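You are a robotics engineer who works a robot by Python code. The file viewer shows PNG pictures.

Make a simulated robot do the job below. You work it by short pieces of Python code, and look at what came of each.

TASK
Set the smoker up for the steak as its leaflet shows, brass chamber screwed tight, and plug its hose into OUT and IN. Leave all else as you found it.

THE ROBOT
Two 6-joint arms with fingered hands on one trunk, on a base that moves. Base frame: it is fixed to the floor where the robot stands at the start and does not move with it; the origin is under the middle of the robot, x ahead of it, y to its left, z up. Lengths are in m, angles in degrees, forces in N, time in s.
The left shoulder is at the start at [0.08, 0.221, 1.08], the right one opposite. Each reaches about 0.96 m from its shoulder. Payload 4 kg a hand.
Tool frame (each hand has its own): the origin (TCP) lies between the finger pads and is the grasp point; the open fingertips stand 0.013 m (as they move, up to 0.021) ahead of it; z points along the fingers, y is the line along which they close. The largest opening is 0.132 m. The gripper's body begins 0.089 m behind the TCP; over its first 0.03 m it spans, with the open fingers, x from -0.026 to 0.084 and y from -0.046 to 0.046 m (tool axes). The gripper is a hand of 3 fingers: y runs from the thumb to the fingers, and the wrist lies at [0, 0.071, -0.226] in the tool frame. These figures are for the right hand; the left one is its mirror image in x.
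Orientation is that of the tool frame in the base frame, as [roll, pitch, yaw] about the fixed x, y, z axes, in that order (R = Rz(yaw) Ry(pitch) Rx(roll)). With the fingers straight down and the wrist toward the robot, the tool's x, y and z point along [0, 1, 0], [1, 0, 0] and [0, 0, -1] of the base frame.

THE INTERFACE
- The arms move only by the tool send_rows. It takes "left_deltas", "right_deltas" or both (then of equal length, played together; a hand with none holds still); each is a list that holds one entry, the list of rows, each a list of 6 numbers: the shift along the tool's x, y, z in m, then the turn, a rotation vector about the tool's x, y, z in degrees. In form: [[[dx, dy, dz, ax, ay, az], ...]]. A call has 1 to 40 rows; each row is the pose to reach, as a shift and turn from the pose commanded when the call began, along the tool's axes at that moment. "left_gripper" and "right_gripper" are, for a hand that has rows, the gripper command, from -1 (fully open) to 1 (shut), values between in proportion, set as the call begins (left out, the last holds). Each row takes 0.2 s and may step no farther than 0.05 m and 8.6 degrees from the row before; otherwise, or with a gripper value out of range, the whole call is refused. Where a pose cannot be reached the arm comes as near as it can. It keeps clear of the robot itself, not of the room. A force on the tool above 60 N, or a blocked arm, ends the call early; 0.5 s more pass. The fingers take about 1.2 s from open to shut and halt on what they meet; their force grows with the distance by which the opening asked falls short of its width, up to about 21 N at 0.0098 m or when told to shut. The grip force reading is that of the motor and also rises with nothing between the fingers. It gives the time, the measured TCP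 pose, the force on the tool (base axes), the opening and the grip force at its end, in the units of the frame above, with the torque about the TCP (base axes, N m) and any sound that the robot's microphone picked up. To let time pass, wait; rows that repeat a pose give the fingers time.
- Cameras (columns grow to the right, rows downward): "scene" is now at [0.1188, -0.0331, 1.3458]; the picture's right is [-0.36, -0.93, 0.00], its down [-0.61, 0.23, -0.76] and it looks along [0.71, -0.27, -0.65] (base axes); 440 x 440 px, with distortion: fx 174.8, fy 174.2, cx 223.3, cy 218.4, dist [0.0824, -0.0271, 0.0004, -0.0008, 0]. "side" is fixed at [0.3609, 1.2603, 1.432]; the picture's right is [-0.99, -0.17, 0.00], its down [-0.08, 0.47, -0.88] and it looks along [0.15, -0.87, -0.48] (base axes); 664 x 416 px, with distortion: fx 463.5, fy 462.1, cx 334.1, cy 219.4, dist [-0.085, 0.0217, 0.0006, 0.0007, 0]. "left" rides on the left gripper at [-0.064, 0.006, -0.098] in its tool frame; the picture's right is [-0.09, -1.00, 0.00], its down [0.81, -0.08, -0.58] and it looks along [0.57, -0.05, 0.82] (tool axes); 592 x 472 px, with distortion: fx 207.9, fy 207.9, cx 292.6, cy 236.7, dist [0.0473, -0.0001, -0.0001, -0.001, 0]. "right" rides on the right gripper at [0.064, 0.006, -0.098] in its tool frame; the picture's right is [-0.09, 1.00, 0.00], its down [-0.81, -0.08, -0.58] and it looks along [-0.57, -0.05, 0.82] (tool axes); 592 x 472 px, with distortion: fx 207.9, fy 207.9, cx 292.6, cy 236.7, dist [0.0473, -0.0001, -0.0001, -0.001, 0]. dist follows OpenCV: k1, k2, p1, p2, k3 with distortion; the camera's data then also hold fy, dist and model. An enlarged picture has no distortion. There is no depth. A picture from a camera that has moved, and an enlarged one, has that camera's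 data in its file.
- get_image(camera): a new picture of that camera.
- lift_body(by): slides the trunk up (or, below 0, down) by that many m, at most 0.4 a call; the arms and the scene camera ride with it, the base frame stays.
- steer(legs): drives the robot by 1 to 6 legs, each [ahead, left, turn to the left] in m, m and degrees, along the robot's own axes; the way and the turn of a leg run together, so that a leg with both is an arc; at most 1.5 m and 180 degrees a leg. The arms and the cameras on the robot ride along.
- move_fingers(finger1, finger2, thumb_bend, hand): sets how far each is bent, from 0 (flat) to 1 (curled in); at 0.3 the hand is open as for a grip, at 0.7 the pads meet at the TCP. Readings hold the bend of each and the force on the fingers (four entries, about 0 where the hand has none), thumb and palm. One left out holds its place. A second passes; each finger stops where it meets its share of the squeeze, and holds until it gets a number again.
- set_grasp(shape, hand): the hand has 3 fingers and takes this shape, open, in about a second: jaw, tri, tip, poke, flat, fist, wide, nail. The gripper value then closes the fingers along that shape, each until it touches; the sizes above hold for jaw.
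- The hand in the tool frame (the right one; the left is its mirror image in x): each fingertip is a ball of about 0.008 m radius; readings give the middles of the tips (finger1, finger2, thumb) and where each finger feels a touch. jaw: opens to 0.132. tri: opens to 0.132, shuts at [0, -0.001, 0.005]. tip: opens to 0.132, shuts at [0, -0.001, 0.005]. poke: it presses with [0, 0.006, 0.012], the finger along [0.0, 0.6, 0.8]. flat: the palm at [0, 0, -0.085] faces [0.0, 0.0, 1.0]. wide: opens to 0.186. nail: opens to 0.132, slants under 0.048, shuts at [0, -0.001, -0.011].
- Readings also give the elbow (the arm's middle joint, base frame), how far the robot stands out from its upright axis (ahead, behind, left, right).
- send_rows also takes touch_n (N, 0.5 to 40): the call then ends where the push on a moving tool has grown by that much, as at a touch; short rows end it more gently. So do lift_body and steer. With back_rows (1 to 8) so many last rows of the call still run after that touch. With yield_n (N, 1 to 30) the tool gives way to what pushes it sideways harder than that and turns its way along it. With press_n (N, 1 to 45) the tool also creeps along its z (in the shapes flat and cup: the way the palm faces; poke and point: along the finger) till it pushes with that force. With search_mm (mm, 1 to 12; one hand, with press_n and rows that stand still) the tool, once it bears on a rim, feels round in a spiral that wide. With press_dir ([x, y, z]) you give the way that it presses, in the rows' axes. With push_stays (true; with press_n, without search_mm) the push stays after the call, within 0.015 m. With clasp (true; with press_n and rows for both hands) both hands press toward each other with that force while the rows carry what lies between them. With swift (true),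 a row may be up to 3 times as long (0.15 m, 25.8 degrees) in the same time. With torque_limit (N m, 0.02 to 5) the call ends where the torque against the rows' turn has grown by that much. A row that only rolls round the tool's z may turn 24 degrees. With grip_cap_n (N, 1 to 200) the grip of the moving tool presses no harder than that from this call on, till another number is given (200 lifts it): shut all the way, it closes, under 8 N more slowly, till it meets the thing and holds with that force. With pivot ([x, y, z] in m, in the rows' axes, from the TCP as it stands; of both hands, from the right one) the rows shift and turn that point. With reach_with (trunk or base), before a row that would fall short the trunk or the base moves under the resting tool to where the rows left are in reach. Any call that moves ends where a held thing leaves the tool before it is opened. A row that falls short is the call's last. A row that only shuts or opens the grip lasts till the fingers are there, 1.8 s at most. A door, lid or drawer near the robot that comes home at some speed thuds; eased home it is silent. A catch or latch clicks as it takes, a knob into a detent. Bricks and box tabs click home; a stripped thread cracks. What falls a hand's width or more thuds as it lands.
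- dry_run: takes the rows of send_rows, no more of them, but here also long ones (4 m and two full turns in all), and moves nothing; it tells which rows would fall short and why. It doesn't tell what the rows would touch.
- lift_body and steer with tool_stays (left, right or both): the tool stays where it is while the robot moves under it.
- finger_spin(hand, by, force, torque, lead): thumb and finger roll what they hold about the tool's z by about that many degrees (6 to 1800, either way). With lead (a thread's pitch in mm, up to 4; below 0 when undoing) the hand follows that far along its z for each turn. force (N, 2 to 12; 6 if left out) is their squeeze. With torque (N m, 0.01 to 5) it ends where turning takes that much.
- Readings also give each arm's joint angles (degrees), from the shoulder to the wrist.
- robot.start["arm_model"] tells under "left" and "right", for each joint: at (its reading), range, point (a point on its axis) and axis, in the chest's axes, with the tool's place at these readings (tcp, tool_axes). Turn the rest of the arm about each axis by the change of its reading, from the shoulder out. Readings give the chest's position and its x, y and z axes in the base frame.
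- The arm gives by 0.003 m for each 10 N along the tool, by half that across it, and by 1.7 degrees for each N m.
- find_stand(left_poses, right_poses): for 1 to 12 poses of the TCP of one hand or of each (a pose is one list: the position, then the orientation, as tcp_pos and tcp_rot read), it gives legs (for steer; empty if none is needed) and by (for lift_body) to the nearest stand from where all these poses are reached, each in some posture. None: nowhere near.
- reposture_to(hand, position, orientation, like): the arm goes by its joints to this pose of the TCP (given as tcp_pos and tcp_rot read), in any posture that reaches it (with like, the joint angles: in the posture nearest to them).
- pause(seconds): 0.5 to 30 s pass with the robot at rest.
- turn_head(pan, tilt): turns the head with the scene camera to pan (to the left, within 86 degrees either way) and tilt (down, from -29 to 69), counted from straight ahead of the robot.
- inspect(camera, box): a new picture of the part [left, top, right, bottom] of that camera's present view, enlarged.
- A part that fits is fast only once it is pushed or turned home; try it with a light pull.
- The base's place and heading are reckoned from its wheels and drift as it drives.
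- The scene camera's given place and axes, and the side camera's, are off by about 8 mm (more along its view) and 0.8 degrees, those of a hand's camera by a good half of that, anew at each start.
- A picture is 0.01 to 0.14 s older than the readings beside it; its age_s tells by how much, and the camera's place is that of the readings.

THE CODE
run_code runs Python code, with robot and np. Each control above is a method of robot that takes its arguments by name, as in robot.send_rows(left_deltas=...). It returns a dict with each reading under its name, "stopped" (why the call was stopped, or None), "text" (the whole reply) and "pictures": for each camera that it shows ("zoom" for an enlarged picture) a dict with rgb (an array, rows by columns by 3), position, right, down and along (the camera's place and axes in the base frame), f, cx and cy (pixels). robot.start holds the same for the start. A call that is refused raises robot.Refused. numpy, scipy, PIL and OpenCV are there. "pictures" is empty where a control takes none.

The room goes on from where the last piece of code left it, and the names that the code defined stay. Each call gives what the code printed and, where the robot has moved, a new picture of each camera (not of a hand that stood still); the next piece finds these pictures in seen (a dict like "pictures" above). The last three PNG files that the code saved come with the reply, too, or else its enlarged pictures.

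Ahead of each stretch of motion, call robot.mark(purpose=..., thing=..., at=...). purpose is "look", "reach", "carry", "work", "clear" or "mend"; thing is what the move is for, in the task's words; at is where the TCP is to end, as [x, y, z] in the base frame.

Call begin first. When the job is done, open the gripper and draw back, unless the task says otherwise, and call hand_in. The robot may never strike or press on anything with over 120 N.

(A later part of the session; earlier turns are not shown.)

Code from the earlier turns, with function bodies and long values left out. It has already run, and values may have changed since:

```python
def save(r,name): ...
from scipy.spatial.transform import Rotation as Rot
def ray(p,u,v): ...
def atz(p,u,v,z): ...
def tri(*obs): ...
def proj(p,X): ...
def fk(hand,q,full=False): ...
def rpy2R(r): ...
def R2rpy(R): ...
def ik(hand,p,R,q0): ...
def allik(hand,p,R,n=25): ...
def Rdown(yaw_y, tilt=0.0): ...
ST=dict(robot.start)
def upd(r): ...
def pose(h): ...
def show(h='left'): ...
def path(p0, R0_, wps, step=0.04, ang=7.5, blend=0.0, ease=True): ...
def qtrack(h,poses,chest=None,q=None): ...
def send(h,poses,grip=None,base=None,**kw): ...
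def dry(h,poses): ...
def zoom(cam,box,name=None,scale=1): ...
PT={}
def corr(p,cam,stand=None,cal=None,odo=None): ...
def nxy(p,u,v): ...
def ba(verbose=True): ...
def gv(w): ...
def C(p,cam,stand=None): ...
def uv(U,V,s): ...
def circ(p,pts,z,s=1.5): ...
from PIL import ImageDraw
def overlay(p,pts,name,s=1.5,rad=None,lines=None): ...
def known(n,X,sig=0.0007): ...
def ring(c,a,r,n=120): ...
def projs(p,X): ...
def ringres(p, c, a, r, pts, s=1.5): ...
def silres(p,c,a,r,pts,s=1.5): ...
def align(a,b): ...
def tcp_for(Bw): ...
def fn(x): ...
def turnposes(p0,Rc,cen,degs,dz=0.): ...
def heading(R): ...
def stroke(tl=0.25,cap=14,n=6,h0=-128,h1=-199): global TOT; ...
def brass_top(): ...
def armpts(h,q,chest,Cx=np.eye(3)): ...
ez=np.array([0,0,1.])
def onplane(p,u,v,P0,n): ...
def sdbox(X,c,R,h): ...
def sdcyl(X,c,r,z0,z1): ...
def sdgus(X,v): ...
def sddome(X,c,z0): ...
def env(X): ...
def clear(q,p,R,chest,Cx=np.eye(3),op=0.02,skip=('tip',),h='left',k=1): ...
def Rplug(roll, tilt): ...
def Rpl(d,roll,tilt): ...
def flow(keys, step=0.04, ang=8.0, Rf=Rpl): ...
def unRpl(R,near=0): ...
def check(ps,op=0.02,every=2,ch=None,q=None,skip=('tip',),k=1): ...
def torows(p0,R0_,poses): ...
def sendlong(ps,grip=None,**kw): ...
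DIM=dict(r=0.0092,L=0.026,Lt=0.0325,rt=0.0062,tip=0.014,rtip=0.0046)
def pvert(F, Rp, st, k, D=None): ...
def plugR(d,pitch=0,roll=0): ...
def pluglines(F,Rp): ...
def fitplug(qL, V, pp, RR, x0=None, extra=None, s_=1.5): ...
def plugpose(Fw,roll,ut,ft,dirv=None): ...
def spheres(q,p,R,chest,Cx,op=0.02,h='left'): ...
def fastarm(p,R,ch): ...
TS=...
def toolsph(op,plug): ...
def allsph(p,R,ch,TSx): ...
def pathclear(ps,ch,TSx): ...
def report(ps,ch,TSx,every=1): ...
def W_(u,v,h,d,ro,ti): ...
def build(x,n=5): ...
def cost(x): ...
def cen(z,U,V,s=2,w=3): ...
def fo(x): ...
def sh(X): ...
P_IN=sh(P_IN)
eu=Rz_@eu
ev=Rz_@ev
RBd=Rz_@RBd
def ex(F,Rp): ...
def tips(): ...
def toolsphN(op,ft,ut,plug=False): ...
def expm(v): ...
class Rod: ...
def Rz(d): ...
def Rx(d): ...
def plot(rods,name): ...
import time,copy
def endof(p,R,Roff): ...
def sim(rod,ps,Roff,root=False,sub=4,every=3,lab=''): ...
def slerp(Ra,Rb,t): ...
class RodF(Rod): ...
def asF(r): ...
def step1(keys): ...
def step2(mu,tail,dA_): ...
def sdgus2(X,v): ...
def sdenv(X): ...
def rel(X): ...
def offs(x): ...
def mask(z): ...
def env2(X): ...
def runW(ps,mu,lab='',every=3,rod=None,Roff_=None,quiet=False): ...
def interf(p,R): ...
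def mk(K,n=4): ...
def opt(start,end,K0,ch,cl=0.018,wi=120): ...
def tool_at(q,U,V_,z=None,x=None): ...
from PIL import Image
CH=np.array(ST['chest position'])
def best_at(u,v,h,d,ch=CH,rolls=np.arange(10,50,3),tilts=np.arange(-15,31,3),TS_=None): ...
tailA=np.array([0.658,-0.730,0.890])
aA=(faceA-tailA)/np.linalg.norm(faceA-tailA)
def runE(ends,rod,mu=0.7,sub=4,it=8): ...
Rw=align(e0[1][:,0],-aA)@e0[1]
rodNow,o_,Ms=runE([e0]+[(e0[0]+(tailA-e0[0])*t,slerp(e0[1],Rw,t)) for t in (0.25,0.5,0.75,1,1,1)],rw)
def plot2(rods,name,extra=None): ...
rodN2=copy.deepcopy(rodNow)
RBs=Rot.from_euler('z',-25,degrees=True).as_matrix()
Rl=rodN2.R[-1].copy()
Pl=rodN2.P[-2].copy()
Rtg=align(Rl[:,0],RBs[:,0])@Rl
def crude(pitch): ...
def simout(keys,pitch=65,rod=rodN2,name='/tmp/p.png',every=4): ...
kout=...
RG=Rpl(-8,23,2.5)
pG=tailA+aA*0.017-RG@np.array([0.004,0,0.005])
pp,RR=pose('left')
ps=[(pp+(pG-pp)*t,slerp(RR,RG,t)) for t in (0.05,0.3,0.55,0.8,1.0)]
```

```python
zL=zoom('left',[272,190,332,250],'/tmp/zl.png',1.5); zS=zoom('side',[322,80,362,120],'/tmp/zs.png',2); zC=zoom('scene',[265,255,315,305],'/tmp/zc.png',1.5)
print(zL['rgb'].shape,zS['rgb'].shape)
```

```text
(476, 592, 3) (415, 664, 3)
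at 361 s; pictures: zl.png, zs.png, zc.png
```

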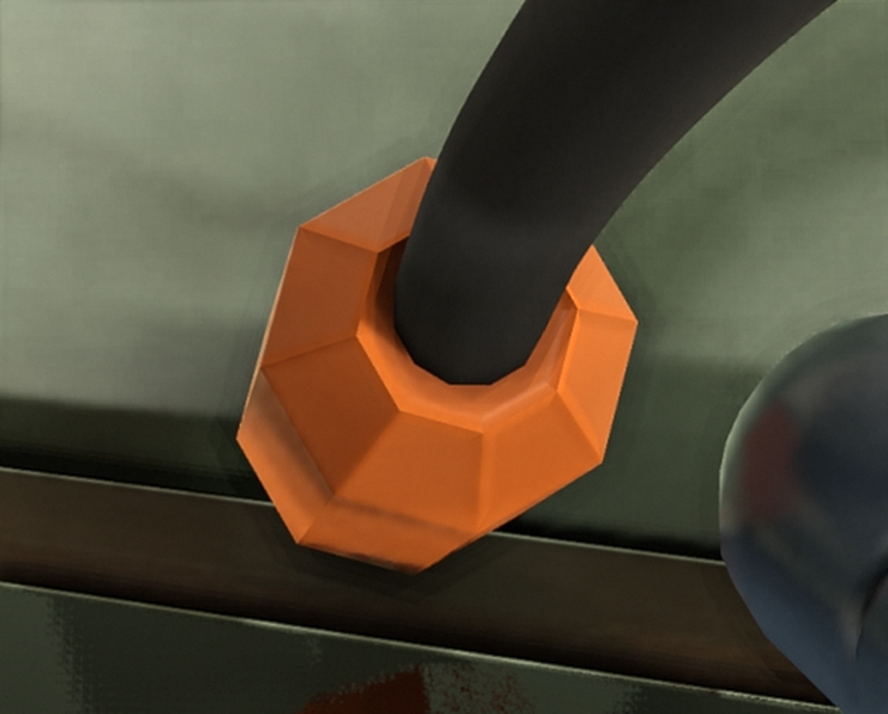

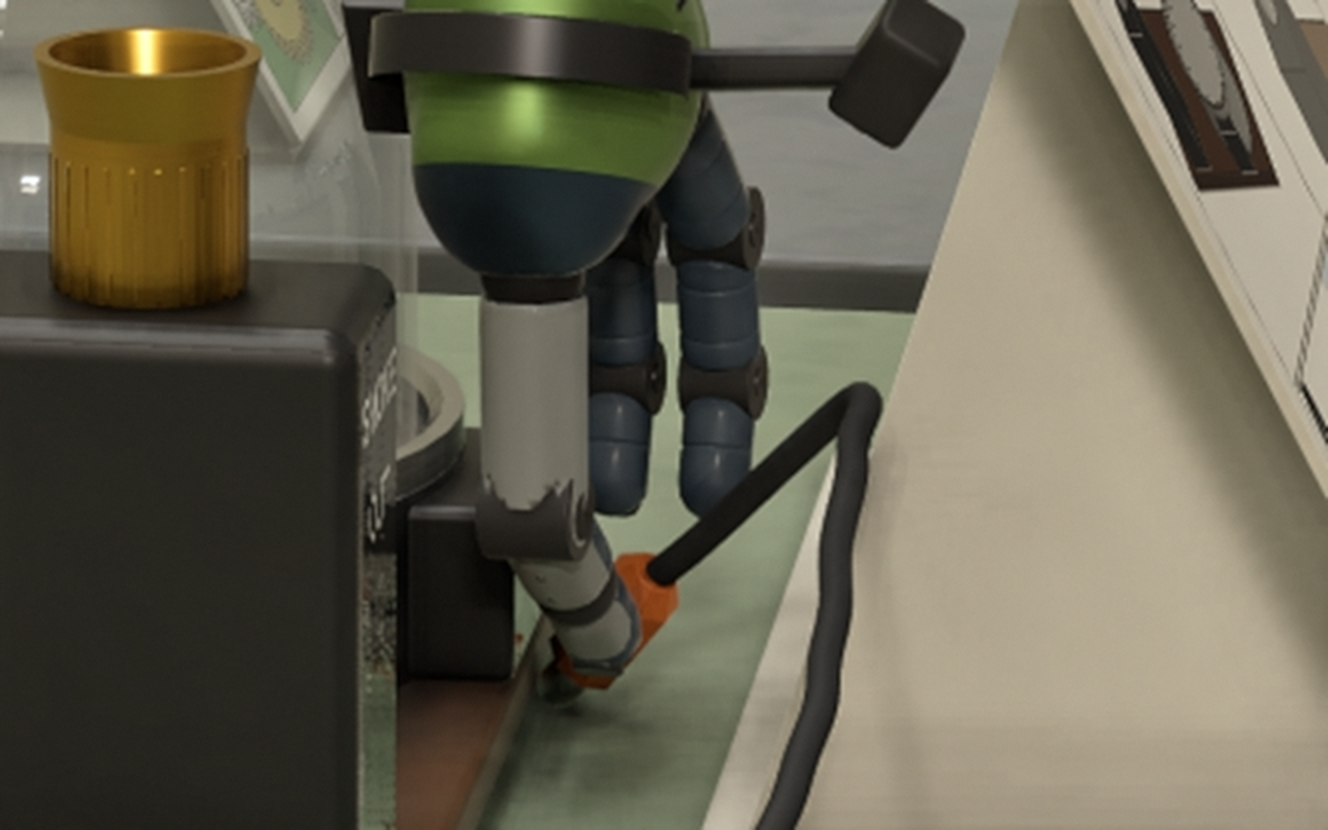

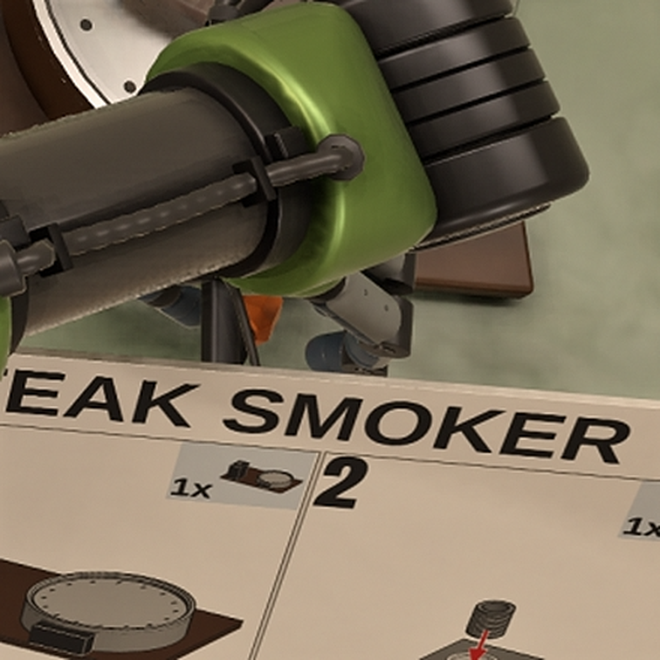

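```python
pp,RR=pose('left'); qL=C(zL,'left'); qS_=C(zS,'side',0)
V={('r',-1):(333,497),('r',1):(480,533),('r',2):(602,461),('r',3):(637,321),('r',-2):(262,368),('r',-3):(300,228),('r',-4):(430,158),('t',-1):(399,411),('t',1):(482,431),('t',2):(556,391),('t',3):(577,308),('t',-2):(356,334),('t',-3):(378,252),('f',-2):(238,437),('f',-1):(298,543),('f',1):(417,572)}
x,F,Rp=fitplug(qL,V,pp,RR,x0=[0.018,0,0.025,0,45,0])
a_=Rp[:,0]; tl=F-a_*DIM['Lt']; tp_=F+a_*0.014
print('face',F.round(4),'tail',tl.round(4),'tip',tp_.round(4),'axis',a_.round(2),'heading',np.degrees(np.arctan2(a_[1],a_[0])).round(),'pitch',np.degrees(np.arcsin(-a_[2])).round())
print('tool: axis',(RR.T@a_).round(2),'tail',(RR.T@(tl-pp)).round(4),'uvh tip',((tp_-P_IN)@RBd).round(4))
print('side px',((projs(qS_,[tl,F,tp_])+.5)*2-.5).round())
print('tri tail',tri((qL,*uv(467,322,1.5)),(qS_,*uv(657,574,2))))
tb=[pp+RR@np.array(t_) for t_ in ST['left_fingertips']]; print('side px tips',((projs(qS_,tb)+.5)*2-.5).round())
```

```text
plug in tool [ 0.0137 -0.0049  0.0317] [ 8.6 50.3 -2.4] res 5.2
face [ 0.674  -0.7428  0.8513] tail [ 0.6556 -0.7292  0.8752] tip [ 0.6818 -0.7486  0.8411] axis [ 0.55 -0.41 -0.72] heading -37.0 pitch 46.0
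tool: axis [0.64 0.03 0.77] tail [-0.0074 -0.0058  0.0063] uvh tip [-0.0022 -0.0126 -0.0357]
side px [[654. 581.]
 [578. 669.]
 [547. 705.]]
tri tail (array([ 0.6549, -0.7286,  0.877 ]), [0.0, 0.0])
side px tips [[712. 491.]
 [607. 480.]
 [598. 631.]]
at 361 s; pictures: none, as the robot has not moved
```

```python
tailA=np.array([0.6551,-0.7288,0.8763]); aA=a_.copy()
for d,ro,ti,xc in ((-8,23,2.5,0.004),(-8,23,0.5,0.004),(-8,23,0.5,0.005),(-6,23,1,0.005)):
    R_=Rpl(d,ro,ti); p_=tailA+aA*0.017-R_@np.array([xc,0,0.005]); print((R_.T@aA).round(2)); report([(p_,R_)],CH,toolsph(0.034,False))
RG=Rpl(-7,23,0.7); pG=tailA+aA*0.017-RG@np.array([0.0045,0,0.005])
ps=[(pp+(pG-pp)*t,slerp(RR,RG,t)) for t in (0.35,0.7,1.0)]; dry('left',ps); print(pG)
```

```text
[0.64 0.02 0.77]
0 [-0.022  0.004 -0.008] [-8. 23.  3.] j6 79 D 0.713 [('table', 'finger', 0.0), ('dome', 'clamp', 0.002), ('block', 'finger', 0.005)]
[0.61 0.02 0.79]
0 [-0.022  0.004 -0.008] [-8. 23.  0.] j6 80 D 0.709 [('table', 'finger', 0.0), ('block', 'finger', 0.006), ('leaf', 'fore', 0.006)]
[0.61 0.02 0.79]
0 [-0.023  0.004 -0.008] [-8. 23.  0.] j6 80 D 0.709 [('table', 'finger', 0.0), ('leaf', 'fore', 0.005), ('block', 'finger', 0.007)]
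[0.61 0.04 0.79]
0 [-0.023  0.004 -0.008] [-6. 23.  1.] j6 81 D 0.709 [('table', 'finger', 0.0), ('block', 'finger', 0.006), ('leaf', 'fore', 0.006)]
every row is in reach
left fingertips at the last pose, as now bent (base frame): [[0.645, -0.756, 0.874], [0.669, -0.759, 0.874], [0.663, -0.711, 0.854]]
[ 0.66036798 -0.73328088  0.86865347]
at 361 s; pictures: scene, side
```

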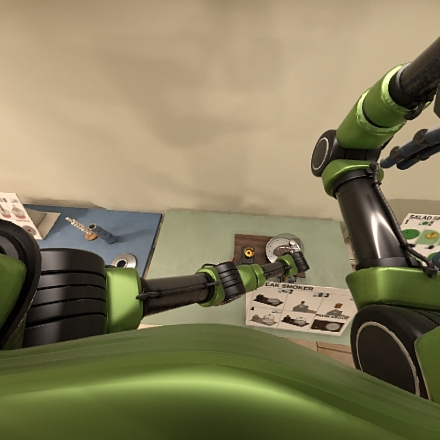

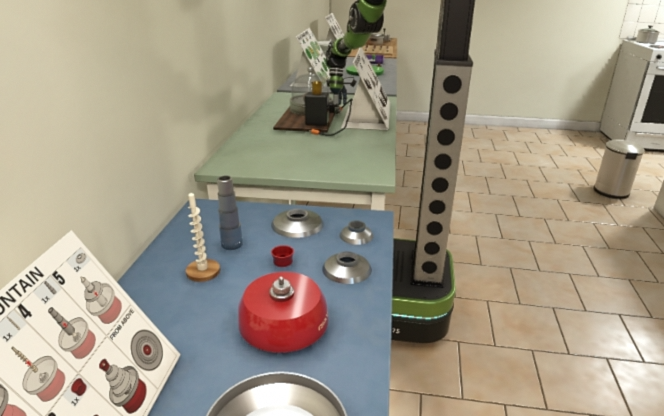

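```python
RG=Rpl(-7,23,1.3); pG=tailA+aA*0.0165-RG@np.array([0.004,0,0.005])
ps=[(pp+(pG-pp)*t,slerp(RR,RG,t)) for t in (0.35,0.7,1.0)]
robot.mark(purpose='mend',thing='hose plug that slipped in front of IN',at=pG.round(4).tolist())
r=send('left',ps,grip=gv(0.029),touch_n=4)
if not r['stopped']:
    r=send('left',[(pG,RG)],grip=1,base=(pG,RG),grip_cap_n=12); tips()
zL=zoom('left',[230,180,370,320],'/tmp/zl.png',1.5); zS=zoom('side',[290,55,390,150],'/tmp/zs.png',1.5)
```

```text
t 361.7 stop None | left p [0.6602, -0.7332, 0.8684] r [156.7, 1.1, -7.8] F [0.3, -0.1, 0.3] T [0.0, -0.03, -0.03] open 0.0278 grip 0.1 q [-62.7, 33.1, 0.0, 32.4, -8.7, -79.9, -32.3]
t 362.9 stop None | left p [0.6604, -0.7332, 0.8685] r [156.7, 1.1, -7.8] F [0.4, -0.2, 0.4] T [0.0, 0.0, -0.02] open 0.011 grip 10.3 q [-62.7, 33.1, 0.0, 32.3, -8.7, -79.9, -32.3]
[0.8, 0.9, 0.1, 0.0, 1.8, 0.1]
[-0.0112, 0.0075, 0.0056] [ 0.0043 -0.0028 -0.0047]
[0.0119, 0.0148, 0.0048] [-0.0025 -0.0062  0.0022]
[0.0007, -0.016, 0.0043] [ 0.0002  0.0074 -0.001 ]
at 363 s; pictures: scene, left, side, zl.png, zs.png
```

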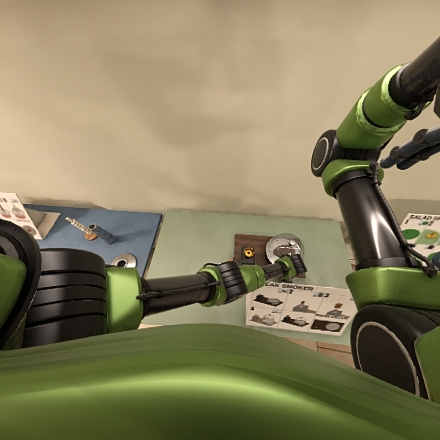

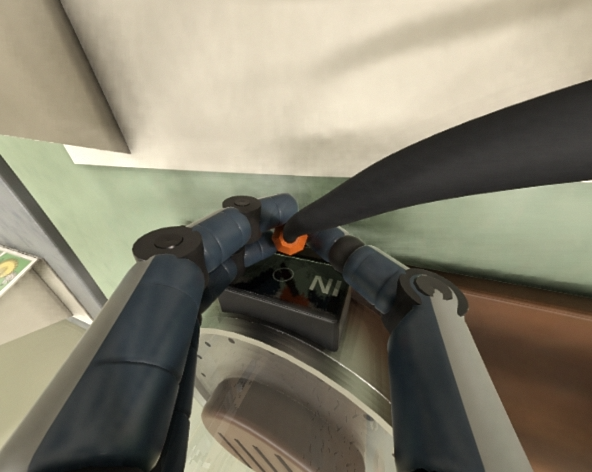

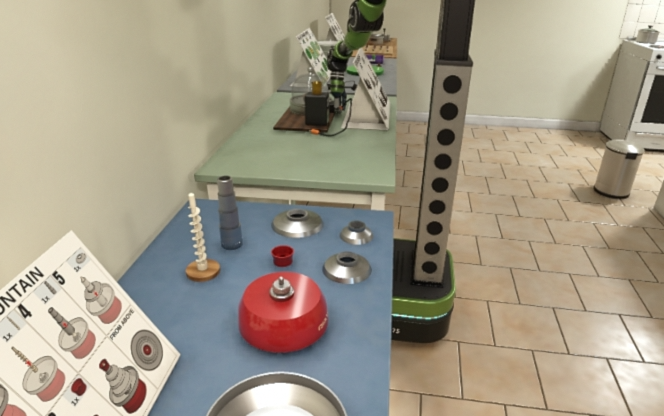

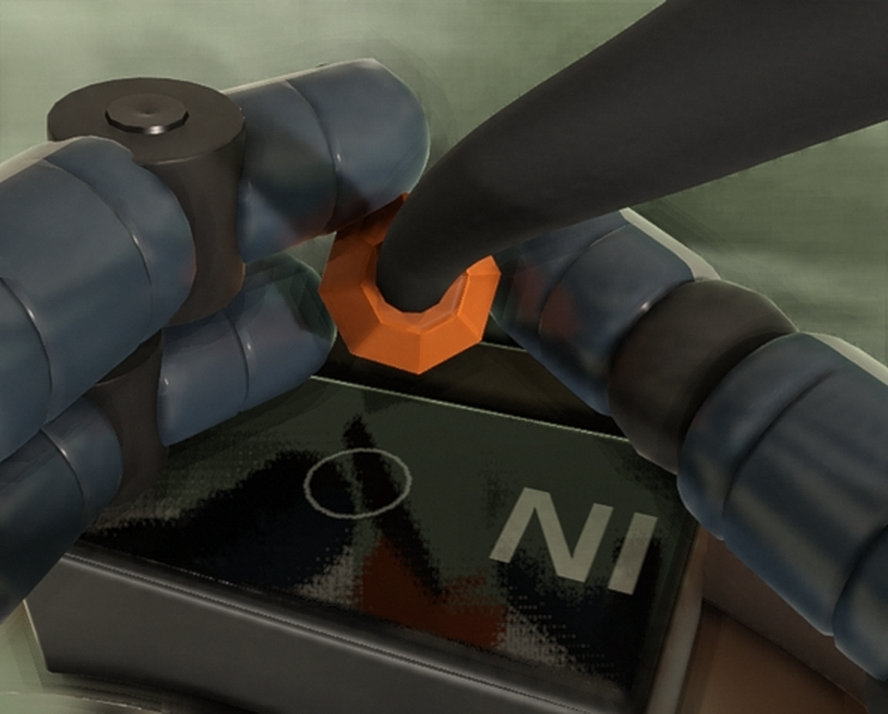

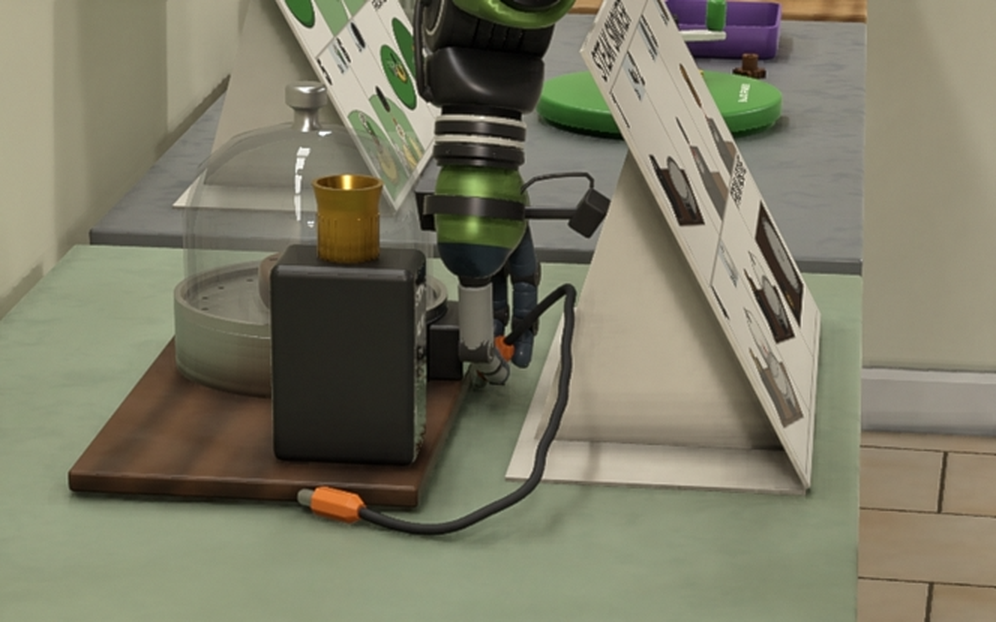

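```python
pp,RR=pose('left'); RG=RR.copy()
Rw=align(Rw[:,0],-aA)@Rw
rodN3,_,_=runE([(tailA,Rw)]*4,rodN2)
kout=[[*pp,*unRpl(RR,0)],W_(-0.034,0.008,0.018,-6,25,6),W_(-0.037,0.02,0.055,-5,28,13),W_(-0.026,0.05,0.105,-6,33,16),W_(-0.014,0.10,0.165,-8,39,10),[0.66,-0.52,1.08,-16,39,0],[0.655,-0.38,1.13,-27,32,-12],[0.60,-0.17,1.135,-27,21,-22],[0.59,-0.13,1.07,-20,13,-22],[0.665,-0.235,0.955,-6,8,-20],[0.745,-0.32,0.876,8,5,-20]]
rwo,pso=simout(kout,pitch=55,rod=rodN3,every=5)
report(pso[:10],CH,toolsph(0.012,False)+[('plug',np.array([0.02,0,0.028]),0.005),('plug',np.array([0.010,0,0.014]),0.009)])
dry('left',pso); print(len(pso))
```

```text
0 [ 0.652 -0.731  0.886] [-6. 24.  4.] j6 86 cl 0.01 M [-7.  8.  3.] B [ 0.708 -0.423  0.847]
2 [ 0.649 -0.704  0.957] [-5. 30. 15.] j6 102 cl 0.017 M [-10.  16.   1.] B [ 0.709 -0.423  0.847]
4 [ 0.663 -0.659  1.021] [-7. 37. 13.] j6 110 cl 0.019 M [-12.  15.   1.] B [ 0.71  -0.423  0.847]
6 [ 0.664 -0.593  1.06 ] [-11.  39.   6.] j6 114 cl 0.03 M [-13.  12.   0.] B [ 0.711 -0.42   0.848]
8 [ 0.66  -0.518  1.081] [-16.  39.  -0.] j6 114 cl 0.041 M [-16.  10.   2.] B [ 0.715 -0.417  0.847]
10 [ 0.658 -0.446  1.112] [-23.  36.  -7.] j6 115 cl 0.086 M [-24.  11.   6.] B [ 0.717 -0.416  0.848]
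12 [ 0.654 -0.37   1.13 ] [-27.  32. -13.] j6 110 cl 0.15 M [-31.  15.   6.] B [ 0.703 -0.384  0.85 ]
14 [ 0.638 -0.294  1.133] [-27.  28. -17.] j6 100 cl 0.221 M [-31.  17.   3.] B [ 0.676 -0.307  0.85 ]
16 [ 0.615 -0.219  1.135] [-27.  25. -21.] j6 93 cl 0.267 M [-30.  18.   1.] B [ 0.652 -0.231  0.85 ]
18 [ 0.595 -0.15   1.119] [-25.  18. -22.] j6 86 cl 0.251 M [-29.  18.  -2.] B [ 0.631 -0.162  0.848]
20 [ 0.594 -0.136  1.047] [-17.  12. -22.] j6 62 cl 0.179 M [-16.   6.  -5.] B [ 0.627 -0.154  0.849]
22 [ 0.628 -0.185  0.996] [-12.   9. -21.] j6 59 cl 0.127 M [-4. -1. -7.] B [ 0.619 -0.154  0.848]
24 [ 0.667 -0.237  0.953] [ -6.   8. -20.] j6 74 cl 0.083 M [  5.  -2. -11.] B [ 0.633 -0.151  0.847]
26 [ 0.71  -0.285  0.907] [  2.   6. -20.] j6 85 cl 0.038 M [  8.   6. -16.] B [ 0.649 -0.14   0.847]
28 [ 0.745 -0.32   0.876] [  8.   5. -20.] j6 90 cl 0.007 M [  5.  14. -15.] B [ 0.658 -0.123  0.847]
28 [ 0.745 -0.32   0.876] [  8.   5. -20.] j6 90 cl 0.007 M [  5.  14. -15.] B [ 0.658 -0.123  0.847]
0 [-0.032  0.006  0.009] [-6. 24.  4.] j6 86 D 0.697 [('table', 'plug', 0.009), ('block', 'plug', 0.011), ('dome', 'clamp', 0.015)]
1 [-0.037  0.016  0.046] [-5. 27. 12.] j6 95 D 0.674 [('block', 'plug', 0.02), ('leaf', 'cam', 0.023), ('dome', 'clamp', 0.031)]
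2 [-0.033  0.034  0.081] [-5. 30. 15.] j6 102 D 0.644 [('leaf', 'cam', 0.017), ('block', 'plug', 0.034), ('dome', 'finger', 0.037)]
3 [-0.024  0.055  0.112] [-6. 34. 16.] j6 107 D 0.612 [('leaf', 'cam', 0.014), ('brass', 'palm', 0.041), ('dome', 'plug', 0.041)]
4 [-0.018  0.077  0.144] [-7. 37. 13.] j6 110 D 0.57 [('leaf', 'cam', 0.019), ('brass', 'finger', 0.041), ('smoker', 'finger', 0.045)]
5 [-0.014  0.107  0.169] [-8. 39.  9.] j6 112 D 0.527 [('leaf', 'cam', 0.03), ('brass', 'finger', 0.035), ('smoker', 'finger', 0.053)]
6 [-0.014  0.143  0.183] [-11.  39.   6.] j6 114 D 0.49 [('brass', 'finger', 0.03), ('leaf', 'cam', 0.046), ('smoker', 'finger', 0.06)]
7 [-0.014  0.181  0.193] [-13.  39.   3.] j6 114 D 0.456 [('brass', 'finger', 0.039), ('leaf', 'finger', 0.047), ('smoker', 'plug', 0.061)]
8 [-0.014  0.219  0.204] [-16.  39.  -0.] j6 114 D 0.423 [('brass', 'plug', 0.039), ('leaf', 'finger', 0.047), ('smoker', 'plug', 0.072)]
9 [-0.014  0.255  0.219] [-20.  38.  -3.] j6 114 D 0.391 [('brass', 'plug', 0.055), ('leaf', 'finger', 0.068), ('smoker', 'plug', 0.088)]
left hand would fall short: row 15, 16, 17, 18, 19, 20, 21, 22, 23 (row 15: joint 3 at its end (1 is at the shoulder); short by 0.01 m and 1.0 degrees; another posture of the arm reaches the last pose; with reach_with the robot looks for a place from which the rows are in reach)
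left fingertips at the last pose, as now bent (base frame): [[0.735, -0.328, 0.869], [0.759, -0.332, 0.877], [0.743, -0.307, 0.872]]
29
at 363 s; pictures: scene, side, p.png
```

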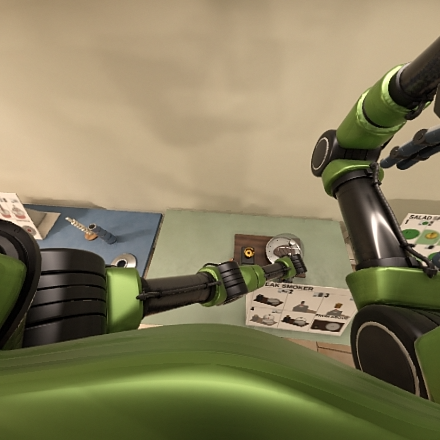

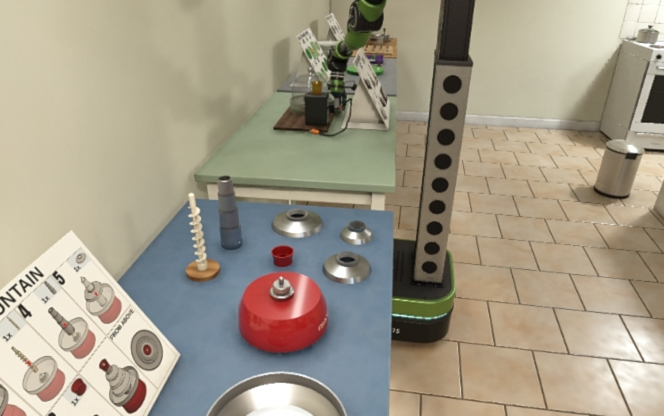

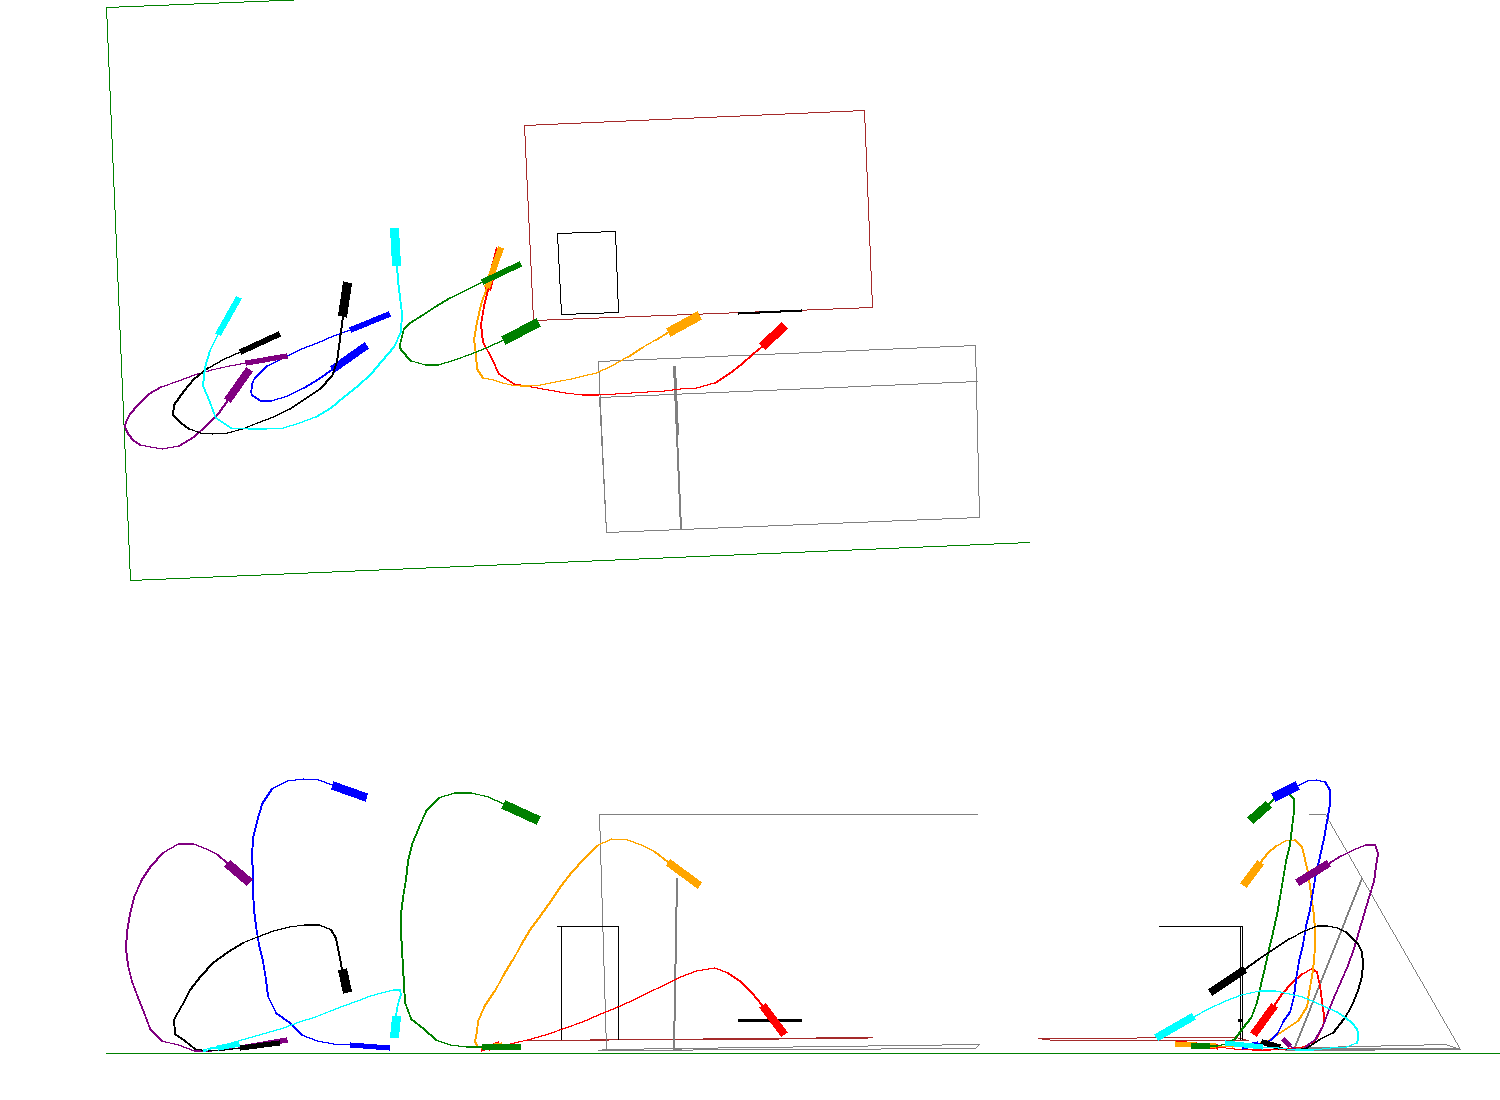

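```python
print([round(fastarm(p,R,CH)[-1],3) for p,R in pso[11:25]])
kout=[[*pp,*unRpl(RR,0)],W_(-0.034,0.008,0.018,-6,25,6),W_(-0.036,0.02,0.055,-5,28,13),W_(-0.022,0.05,0.105,-7,33,15),W_(-0.012,0.10,0.165,-10,39,9),[0.665,-0.52,1.08,-19,39,-1],[0.69,-0.38,1.12,-31,31,-12],[0.705,-0.19,1.115,-36,19,-16],[0.67,-0.14,1.04,-26,12,-16],[0.685,-0.235,0.95,-8,8,-18],[0.745,-0.32,0.876,8,5,-20]]
rwo,pso=simout(kout,pitch=55,rod=rodN3,every=5)
print([round(fastarm(p,R,CH)[-1],3) for p,R in pso[11:25]])
dry('left',pso); print(len(pso))
```

```text
[np.float64(0.331), np.float64(0.308), np.float64(0.29), np.float64(0.276), np.float64(0.267), np.float64(0.263), np.float64(0.265), np.float64(0.278), np.float64(0.305), np.float64(0.333), np.float64(0.355), np.float64(0.377), np.float64(0.403), np.float64(0.433)]
0 [ 0.651 -0.731  0.886] [-6. 24.  4.] j6 86 cl 0.01 M [-7.  8.  3.] B [ 0.708 -0.423  0.847]
2 [ 0.652 -0.703  0.958] [-6. 31. 14.] j6 102 cl 0.019 M [-10.  16.   0.] B [ 0.709 -0.423  0.847]
4 [ 0.666 -0.658  1.022] [-9. 38. 12.] j6 109 cl 0.022 M [-11.  15.  -0.] B [ 0.71  -0.423  0.847]
6 [ 0.666 -0.59   1.061] [-13.  39.   5.] j6 113 cl 0.029 M [-12.  12.  -1.] B [ 0.712 -0.42   0.848]
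8 [ 0.665 -0.513  1.082] [-20.  39.  -2.] j6 113 cl 0.039 M [-15.  10.   1.] B [ 0.715 -0.417  0.847]
10 [ 0.678 -0.44   1.109] [-27.  35.  -8.] j6 113 cl 0.08 M [-23.  11.   4.] B [ 0.718 -0.416  0.848]
12 [ 0.692 -0.362  1.12 ] [-32.  30. -13.] j6 108 cl 0.143 M [-31.  16.   4.] B [ 0.717 -0.398  0.848]
14 [ 0.7   -0.283  1.119] [-34.  26. -15.] j6 103 cl 0.215 M [-31.  17.   2.] B [ 0.715 -0.319  0.848]
16 [ 0.705 -0.203  1.116] [-36.  20. -16.] j6 96 cl 0.246 M [-31.  18.  -0.] B [ 0.719 -0.237  0.848]
18 [ 0.68  -0.149  1.072] [-31.  14. -16.] j6 81 cl 0.201 M [-26.  12.   0.] B [ 0.721 -0.192  0.847]
20 [ 0.673 -0.163  1.004] [-19.  10. -16.] j6 66 cl 0.133 M [-14.   4.  -2.] B [ 0.708 -0.188  0.847]
22 [ 0.683 -0.227  0.957] [ -9.   8. -18.] j6 72 cl 0.087 M [-5.  4. -4.] B [ 0.71  -0.187  0.847]
24 [ 0.711 -0.283  0.908] [  1.   6. -19.] j6 85 cl 0.038 M [-2.  9. -6.] B [ 0.719 -0.188  0.847]
26 [ 0.745 -0.32   0.876] [  8.   5. -20.] j6 90 cl 0.007 M [  3.  13. -11.] B [ 0.75  -0.177  0.848]
26 [ 0.745 -0.32   0.876] [  8.   5. -20.] j6 90 cl 0.007 M [  3.  13. -11.] B [ 0.75  -0.177  0.848]
[np.float64(0.353), np.float64(0.342), np.float64(0.335), np.float64(0.332), np.float64(0.333), np.float64(0.335), np.float64(0.34), np.float64(0.35), np.float64(0.371), np.float64(0.392), np.float64(0.411), np.float64(0.434), np.float64(0.466), np.float64(0.503)]
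left hand would fall short: row 20, 21, 22, 23, 24, 25, 26, 27 (row 20: the arm would meet the robot's body; short by 0.024 m and 3.0 degrees; another posture of the arm reaches the last pose; with reach_with the robot looks for a place from which the rows are in reach)
left fingertips at the last pose, as now bent (base frame): [[0.735, -0.328, 0.869], [0.759, -0.332, 0.877], [0.743, -0.307, 0.872]]
27
at 363 s; pictures: scene, side, p.png
```

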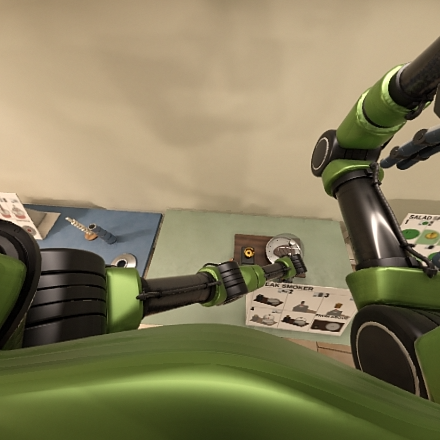

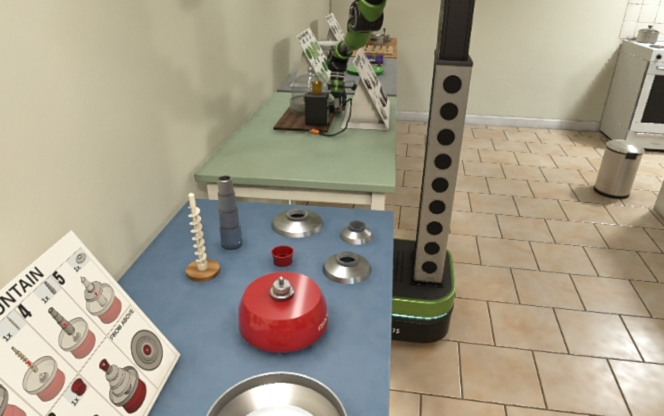

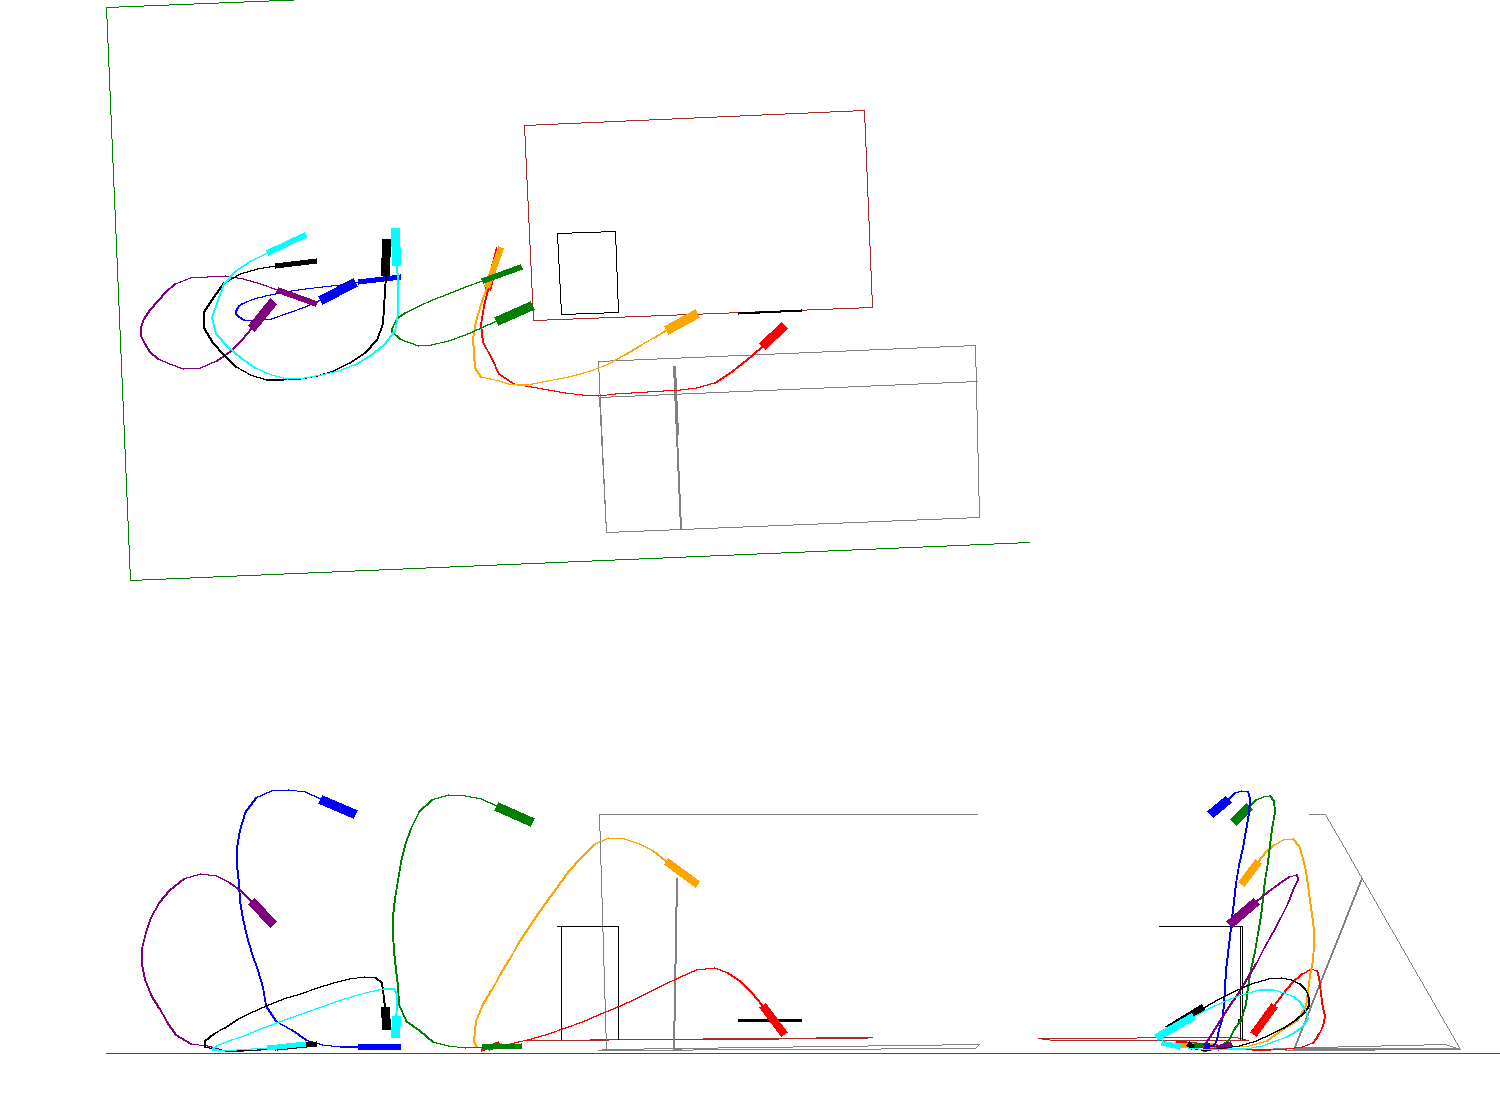

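```python
kout=[[*pp,*unRpl(RR,0)],W_(-0.034,0.008,0.018,-6,25,6),W_(-0.036,0.02,0.055,-5,28,13),W_(-0.022,0.05,0.105,-7,33,15),W_(-0.012,0.10,0.165,-10,39,9),[0.665,-0.52,1.08,-19,39,-1],[0.685,-0.38,1.12,-31,31,-11],[0.69,-0.20,1.115,-38,19,-8],[0.67,-0.145,1.04,-28,11,2],[0.685,-0.235,0.95,-10,7,-4],[0.745,-0.335,0.88,6,5,-16]]
rwo,pso=simout(kout,pitch=55,rod=rodN3,every=5)
dry('left',pso); print(len(pso))
```

```text
0 [ 0.651 -0.731  0.886] [-6. 24.  4.] j6 86 cl 0.01 M [-7.  8.  3.] B [ 0.708 -0.423  0.847]
2 [ 0.652 -0.704  0.957] [-6. 30. 14.] j6 102 cl 0.019 M [-10.  16.   1.] B [ 0.709 -0.423  0.847]
4 [ 0.665 -0.659  1.021] [-9. 37. 12.] j6 109 cl 0.022 M [-11.  15.  -0.] B [ 0.71  -0.423  0.847]
6 [ 0.666 -0.592  1.06 ] [-13.  39.   5.] j6 113 cl 0.029 M [-12.  12.  -1.] B [ 0.712 -0.42   0.848]
8 [ 0.665 -0.516  1.081] [-19.  39.  -1.] j6 113 cl 0.038 M [-15.  10.   1.] B [ 0.715 -0.417  0.847]
10 [ 0.676 -0.442  1.108] [-26.  36.  -8.] j6 113 cl 0.078 M [-23.  11.   4.] B [ 0.718 -0.416  0.848]
12 [ 0.686 -0.365  1.12 ] [-32.  30. -11.] j6 110 cl 0.141 M [-31.  15.   5.] B [ 0.717 -0.398  0.848]
14 [ 0.689 -0.286  1.119] [-36.  25. -10.] j6 106 cl 0.212 M [-32.  16.   4.] B [ 0.712 -0.313  0.849]
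16 [ 0.69  -0.207  1.116] [-38.  20.  -8.] j6 101 cl 0.243 M [-32.  17.   4.] B [ 0.714 -0.226  0.85 ]
18 [ 0.674 -0.153  1.066] [-32.  13.   0.] j6 92 cl 0.19 M [-30.  11.   7.] B [ 0.716 -0.179  0.847]
20 [ 0.674 -0.172  0.998] [-20.   9.   0.] j6 85 cl 0.121 M [-14.   4.   2.] B [ 0.71  -0.174  0.847]
22 [ 0.685 -0.234  0.951] [-10.   7.  -4.] j6 88 cl 0.075 M [-5.  4. -4.] B [ 0.72  -0.175  0.847]
24 [ 0.713 -0.293  0.906] [ -0.   6. -10.] j6 91 cl 0.033 M [ 0.  9. -9.] B [ 0.738 -0.172  0.847]
26 [ 0.745 -0.335  0.88 ] [  6.   5. -16.] j6 92 cl 0.009 M [ 0. 13. -9.] B [ 0.755 -0.159  0.847]
26 [ 0.745 -0.335  0.88 ] [  6.   5. -16.] j6 92 cl 0.009 M [ 0. 13. -9.] B [ 0.755 -0.159  0.847]
every row is in reach
left fingertips at the last pose, as now bent (base frame): [[0.734, -0.343, 0.874], [0.758, -0.348, 0.88], [0.743, -0.322, 0.876]]
27
at 363 s; pictures: scene, side, p.png
```

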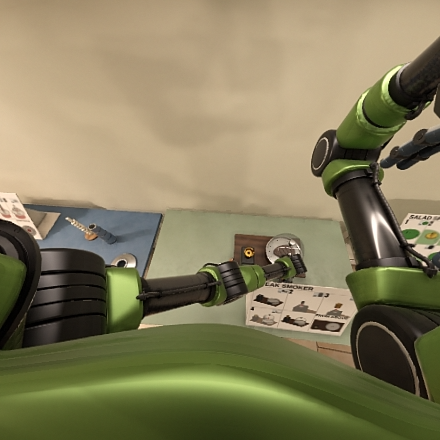

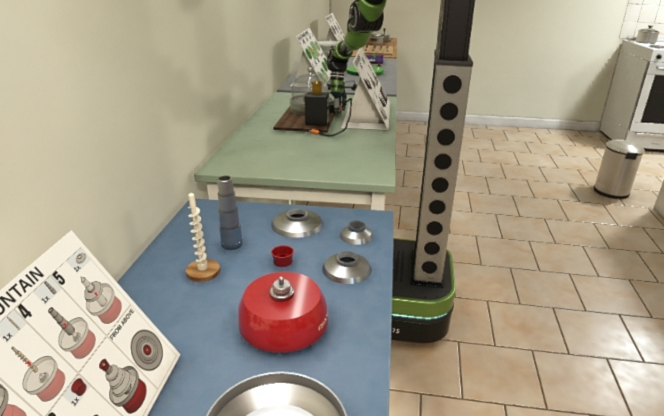

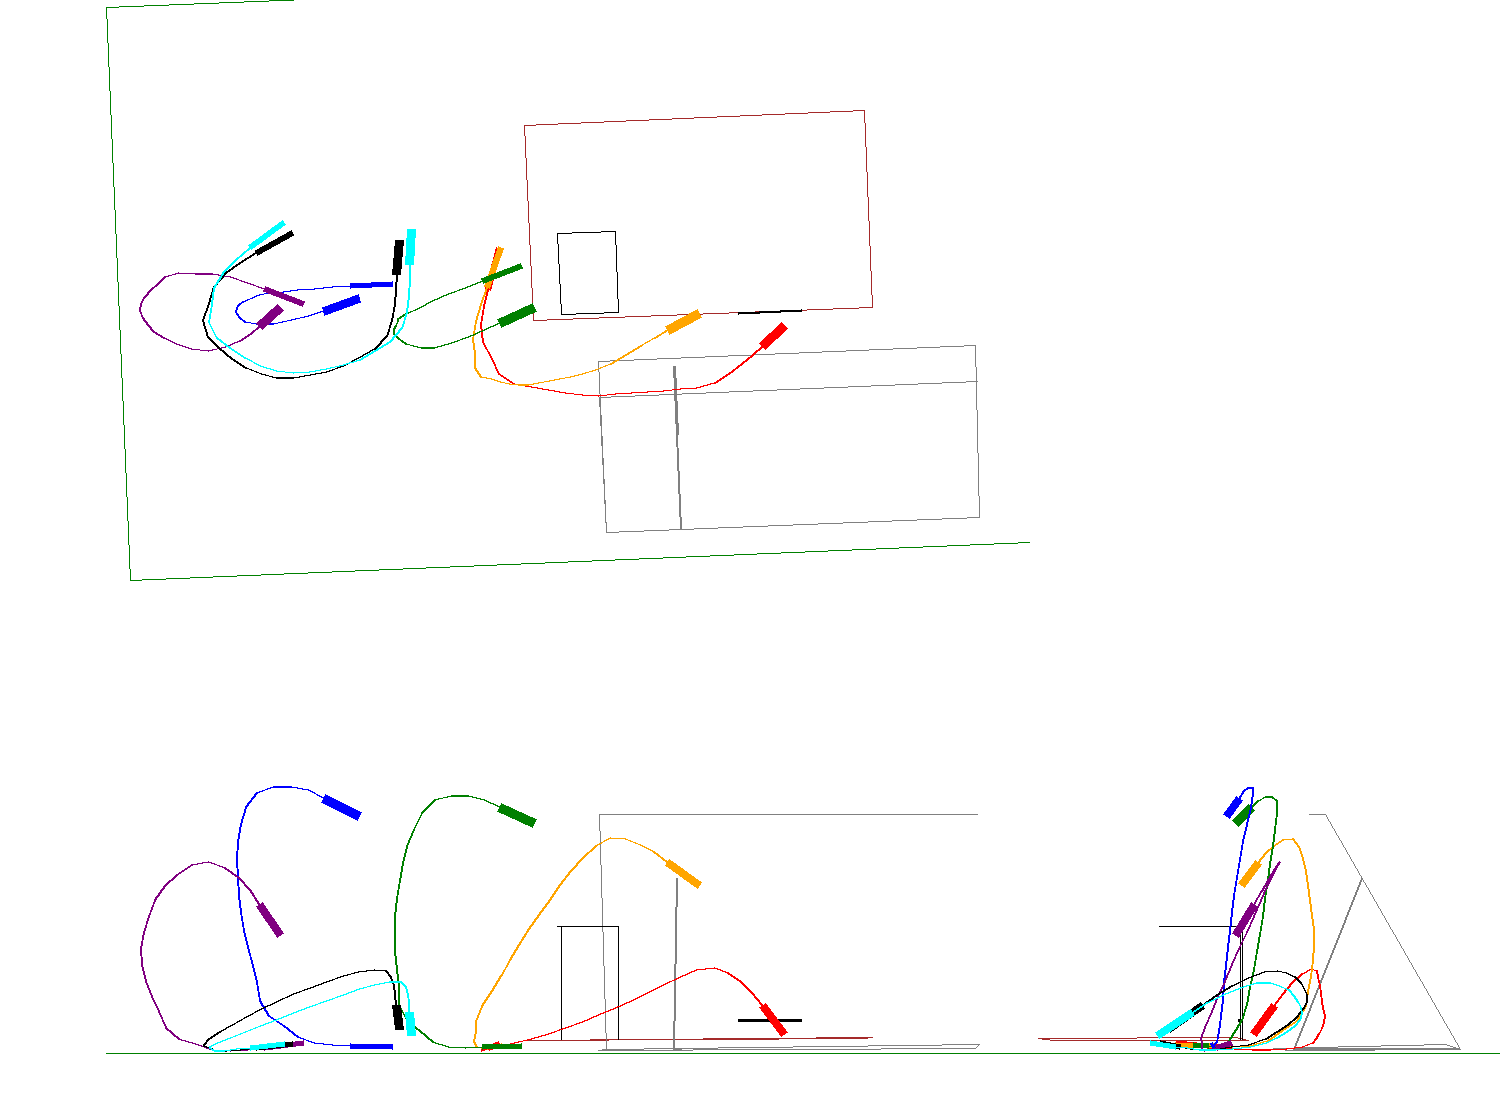

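```python
robot.mark(purpose='mend',thing='hose plug A, out of the slot to the free table for a proper grip',at=[0.745,-0.335,0.88])
ps=[(pp+(pso[0][0]-pp)*0.35,slerp(RR,pso[0][1],0.35))]+pso[:2]
r=send('left',ps,grip=1,grip_cap_n=15); tips()
zL=zoom('left',[230,180,370,320],'/tmp/zl.png',1.5); zS=zoom('side',[290,55,390,150],'/tmp/zs.png',1.5)
```

```text
t 364.6 stop None | left p [0.6467, -0.7221, 0.925] r [152.2, 10.4, -10.3] F [-0.8, 0.1, 0.0] T [-0.01, -0.05, 0.0] open 0.0105 grip 14.6 q [-59.0, 25.7, 0.0, 54.0, -0.4, -95.6, -42.2]
[3.5, 8.9, 0.0, 0.0, 11.1, 0.0]
[-0.0117, 0.0046, 0.0039] [ 0.0049  0.     -0.004 ]
[0.0119, 0.0148, 0.0048] [-0.0027 -0.0051  0.0012]
[-0.0001, -0.0119, 0.0024] [ 0.002   0.005  -0.0018]
at 365 s; pictures: scene, left, side, zl.png, zs.png
```

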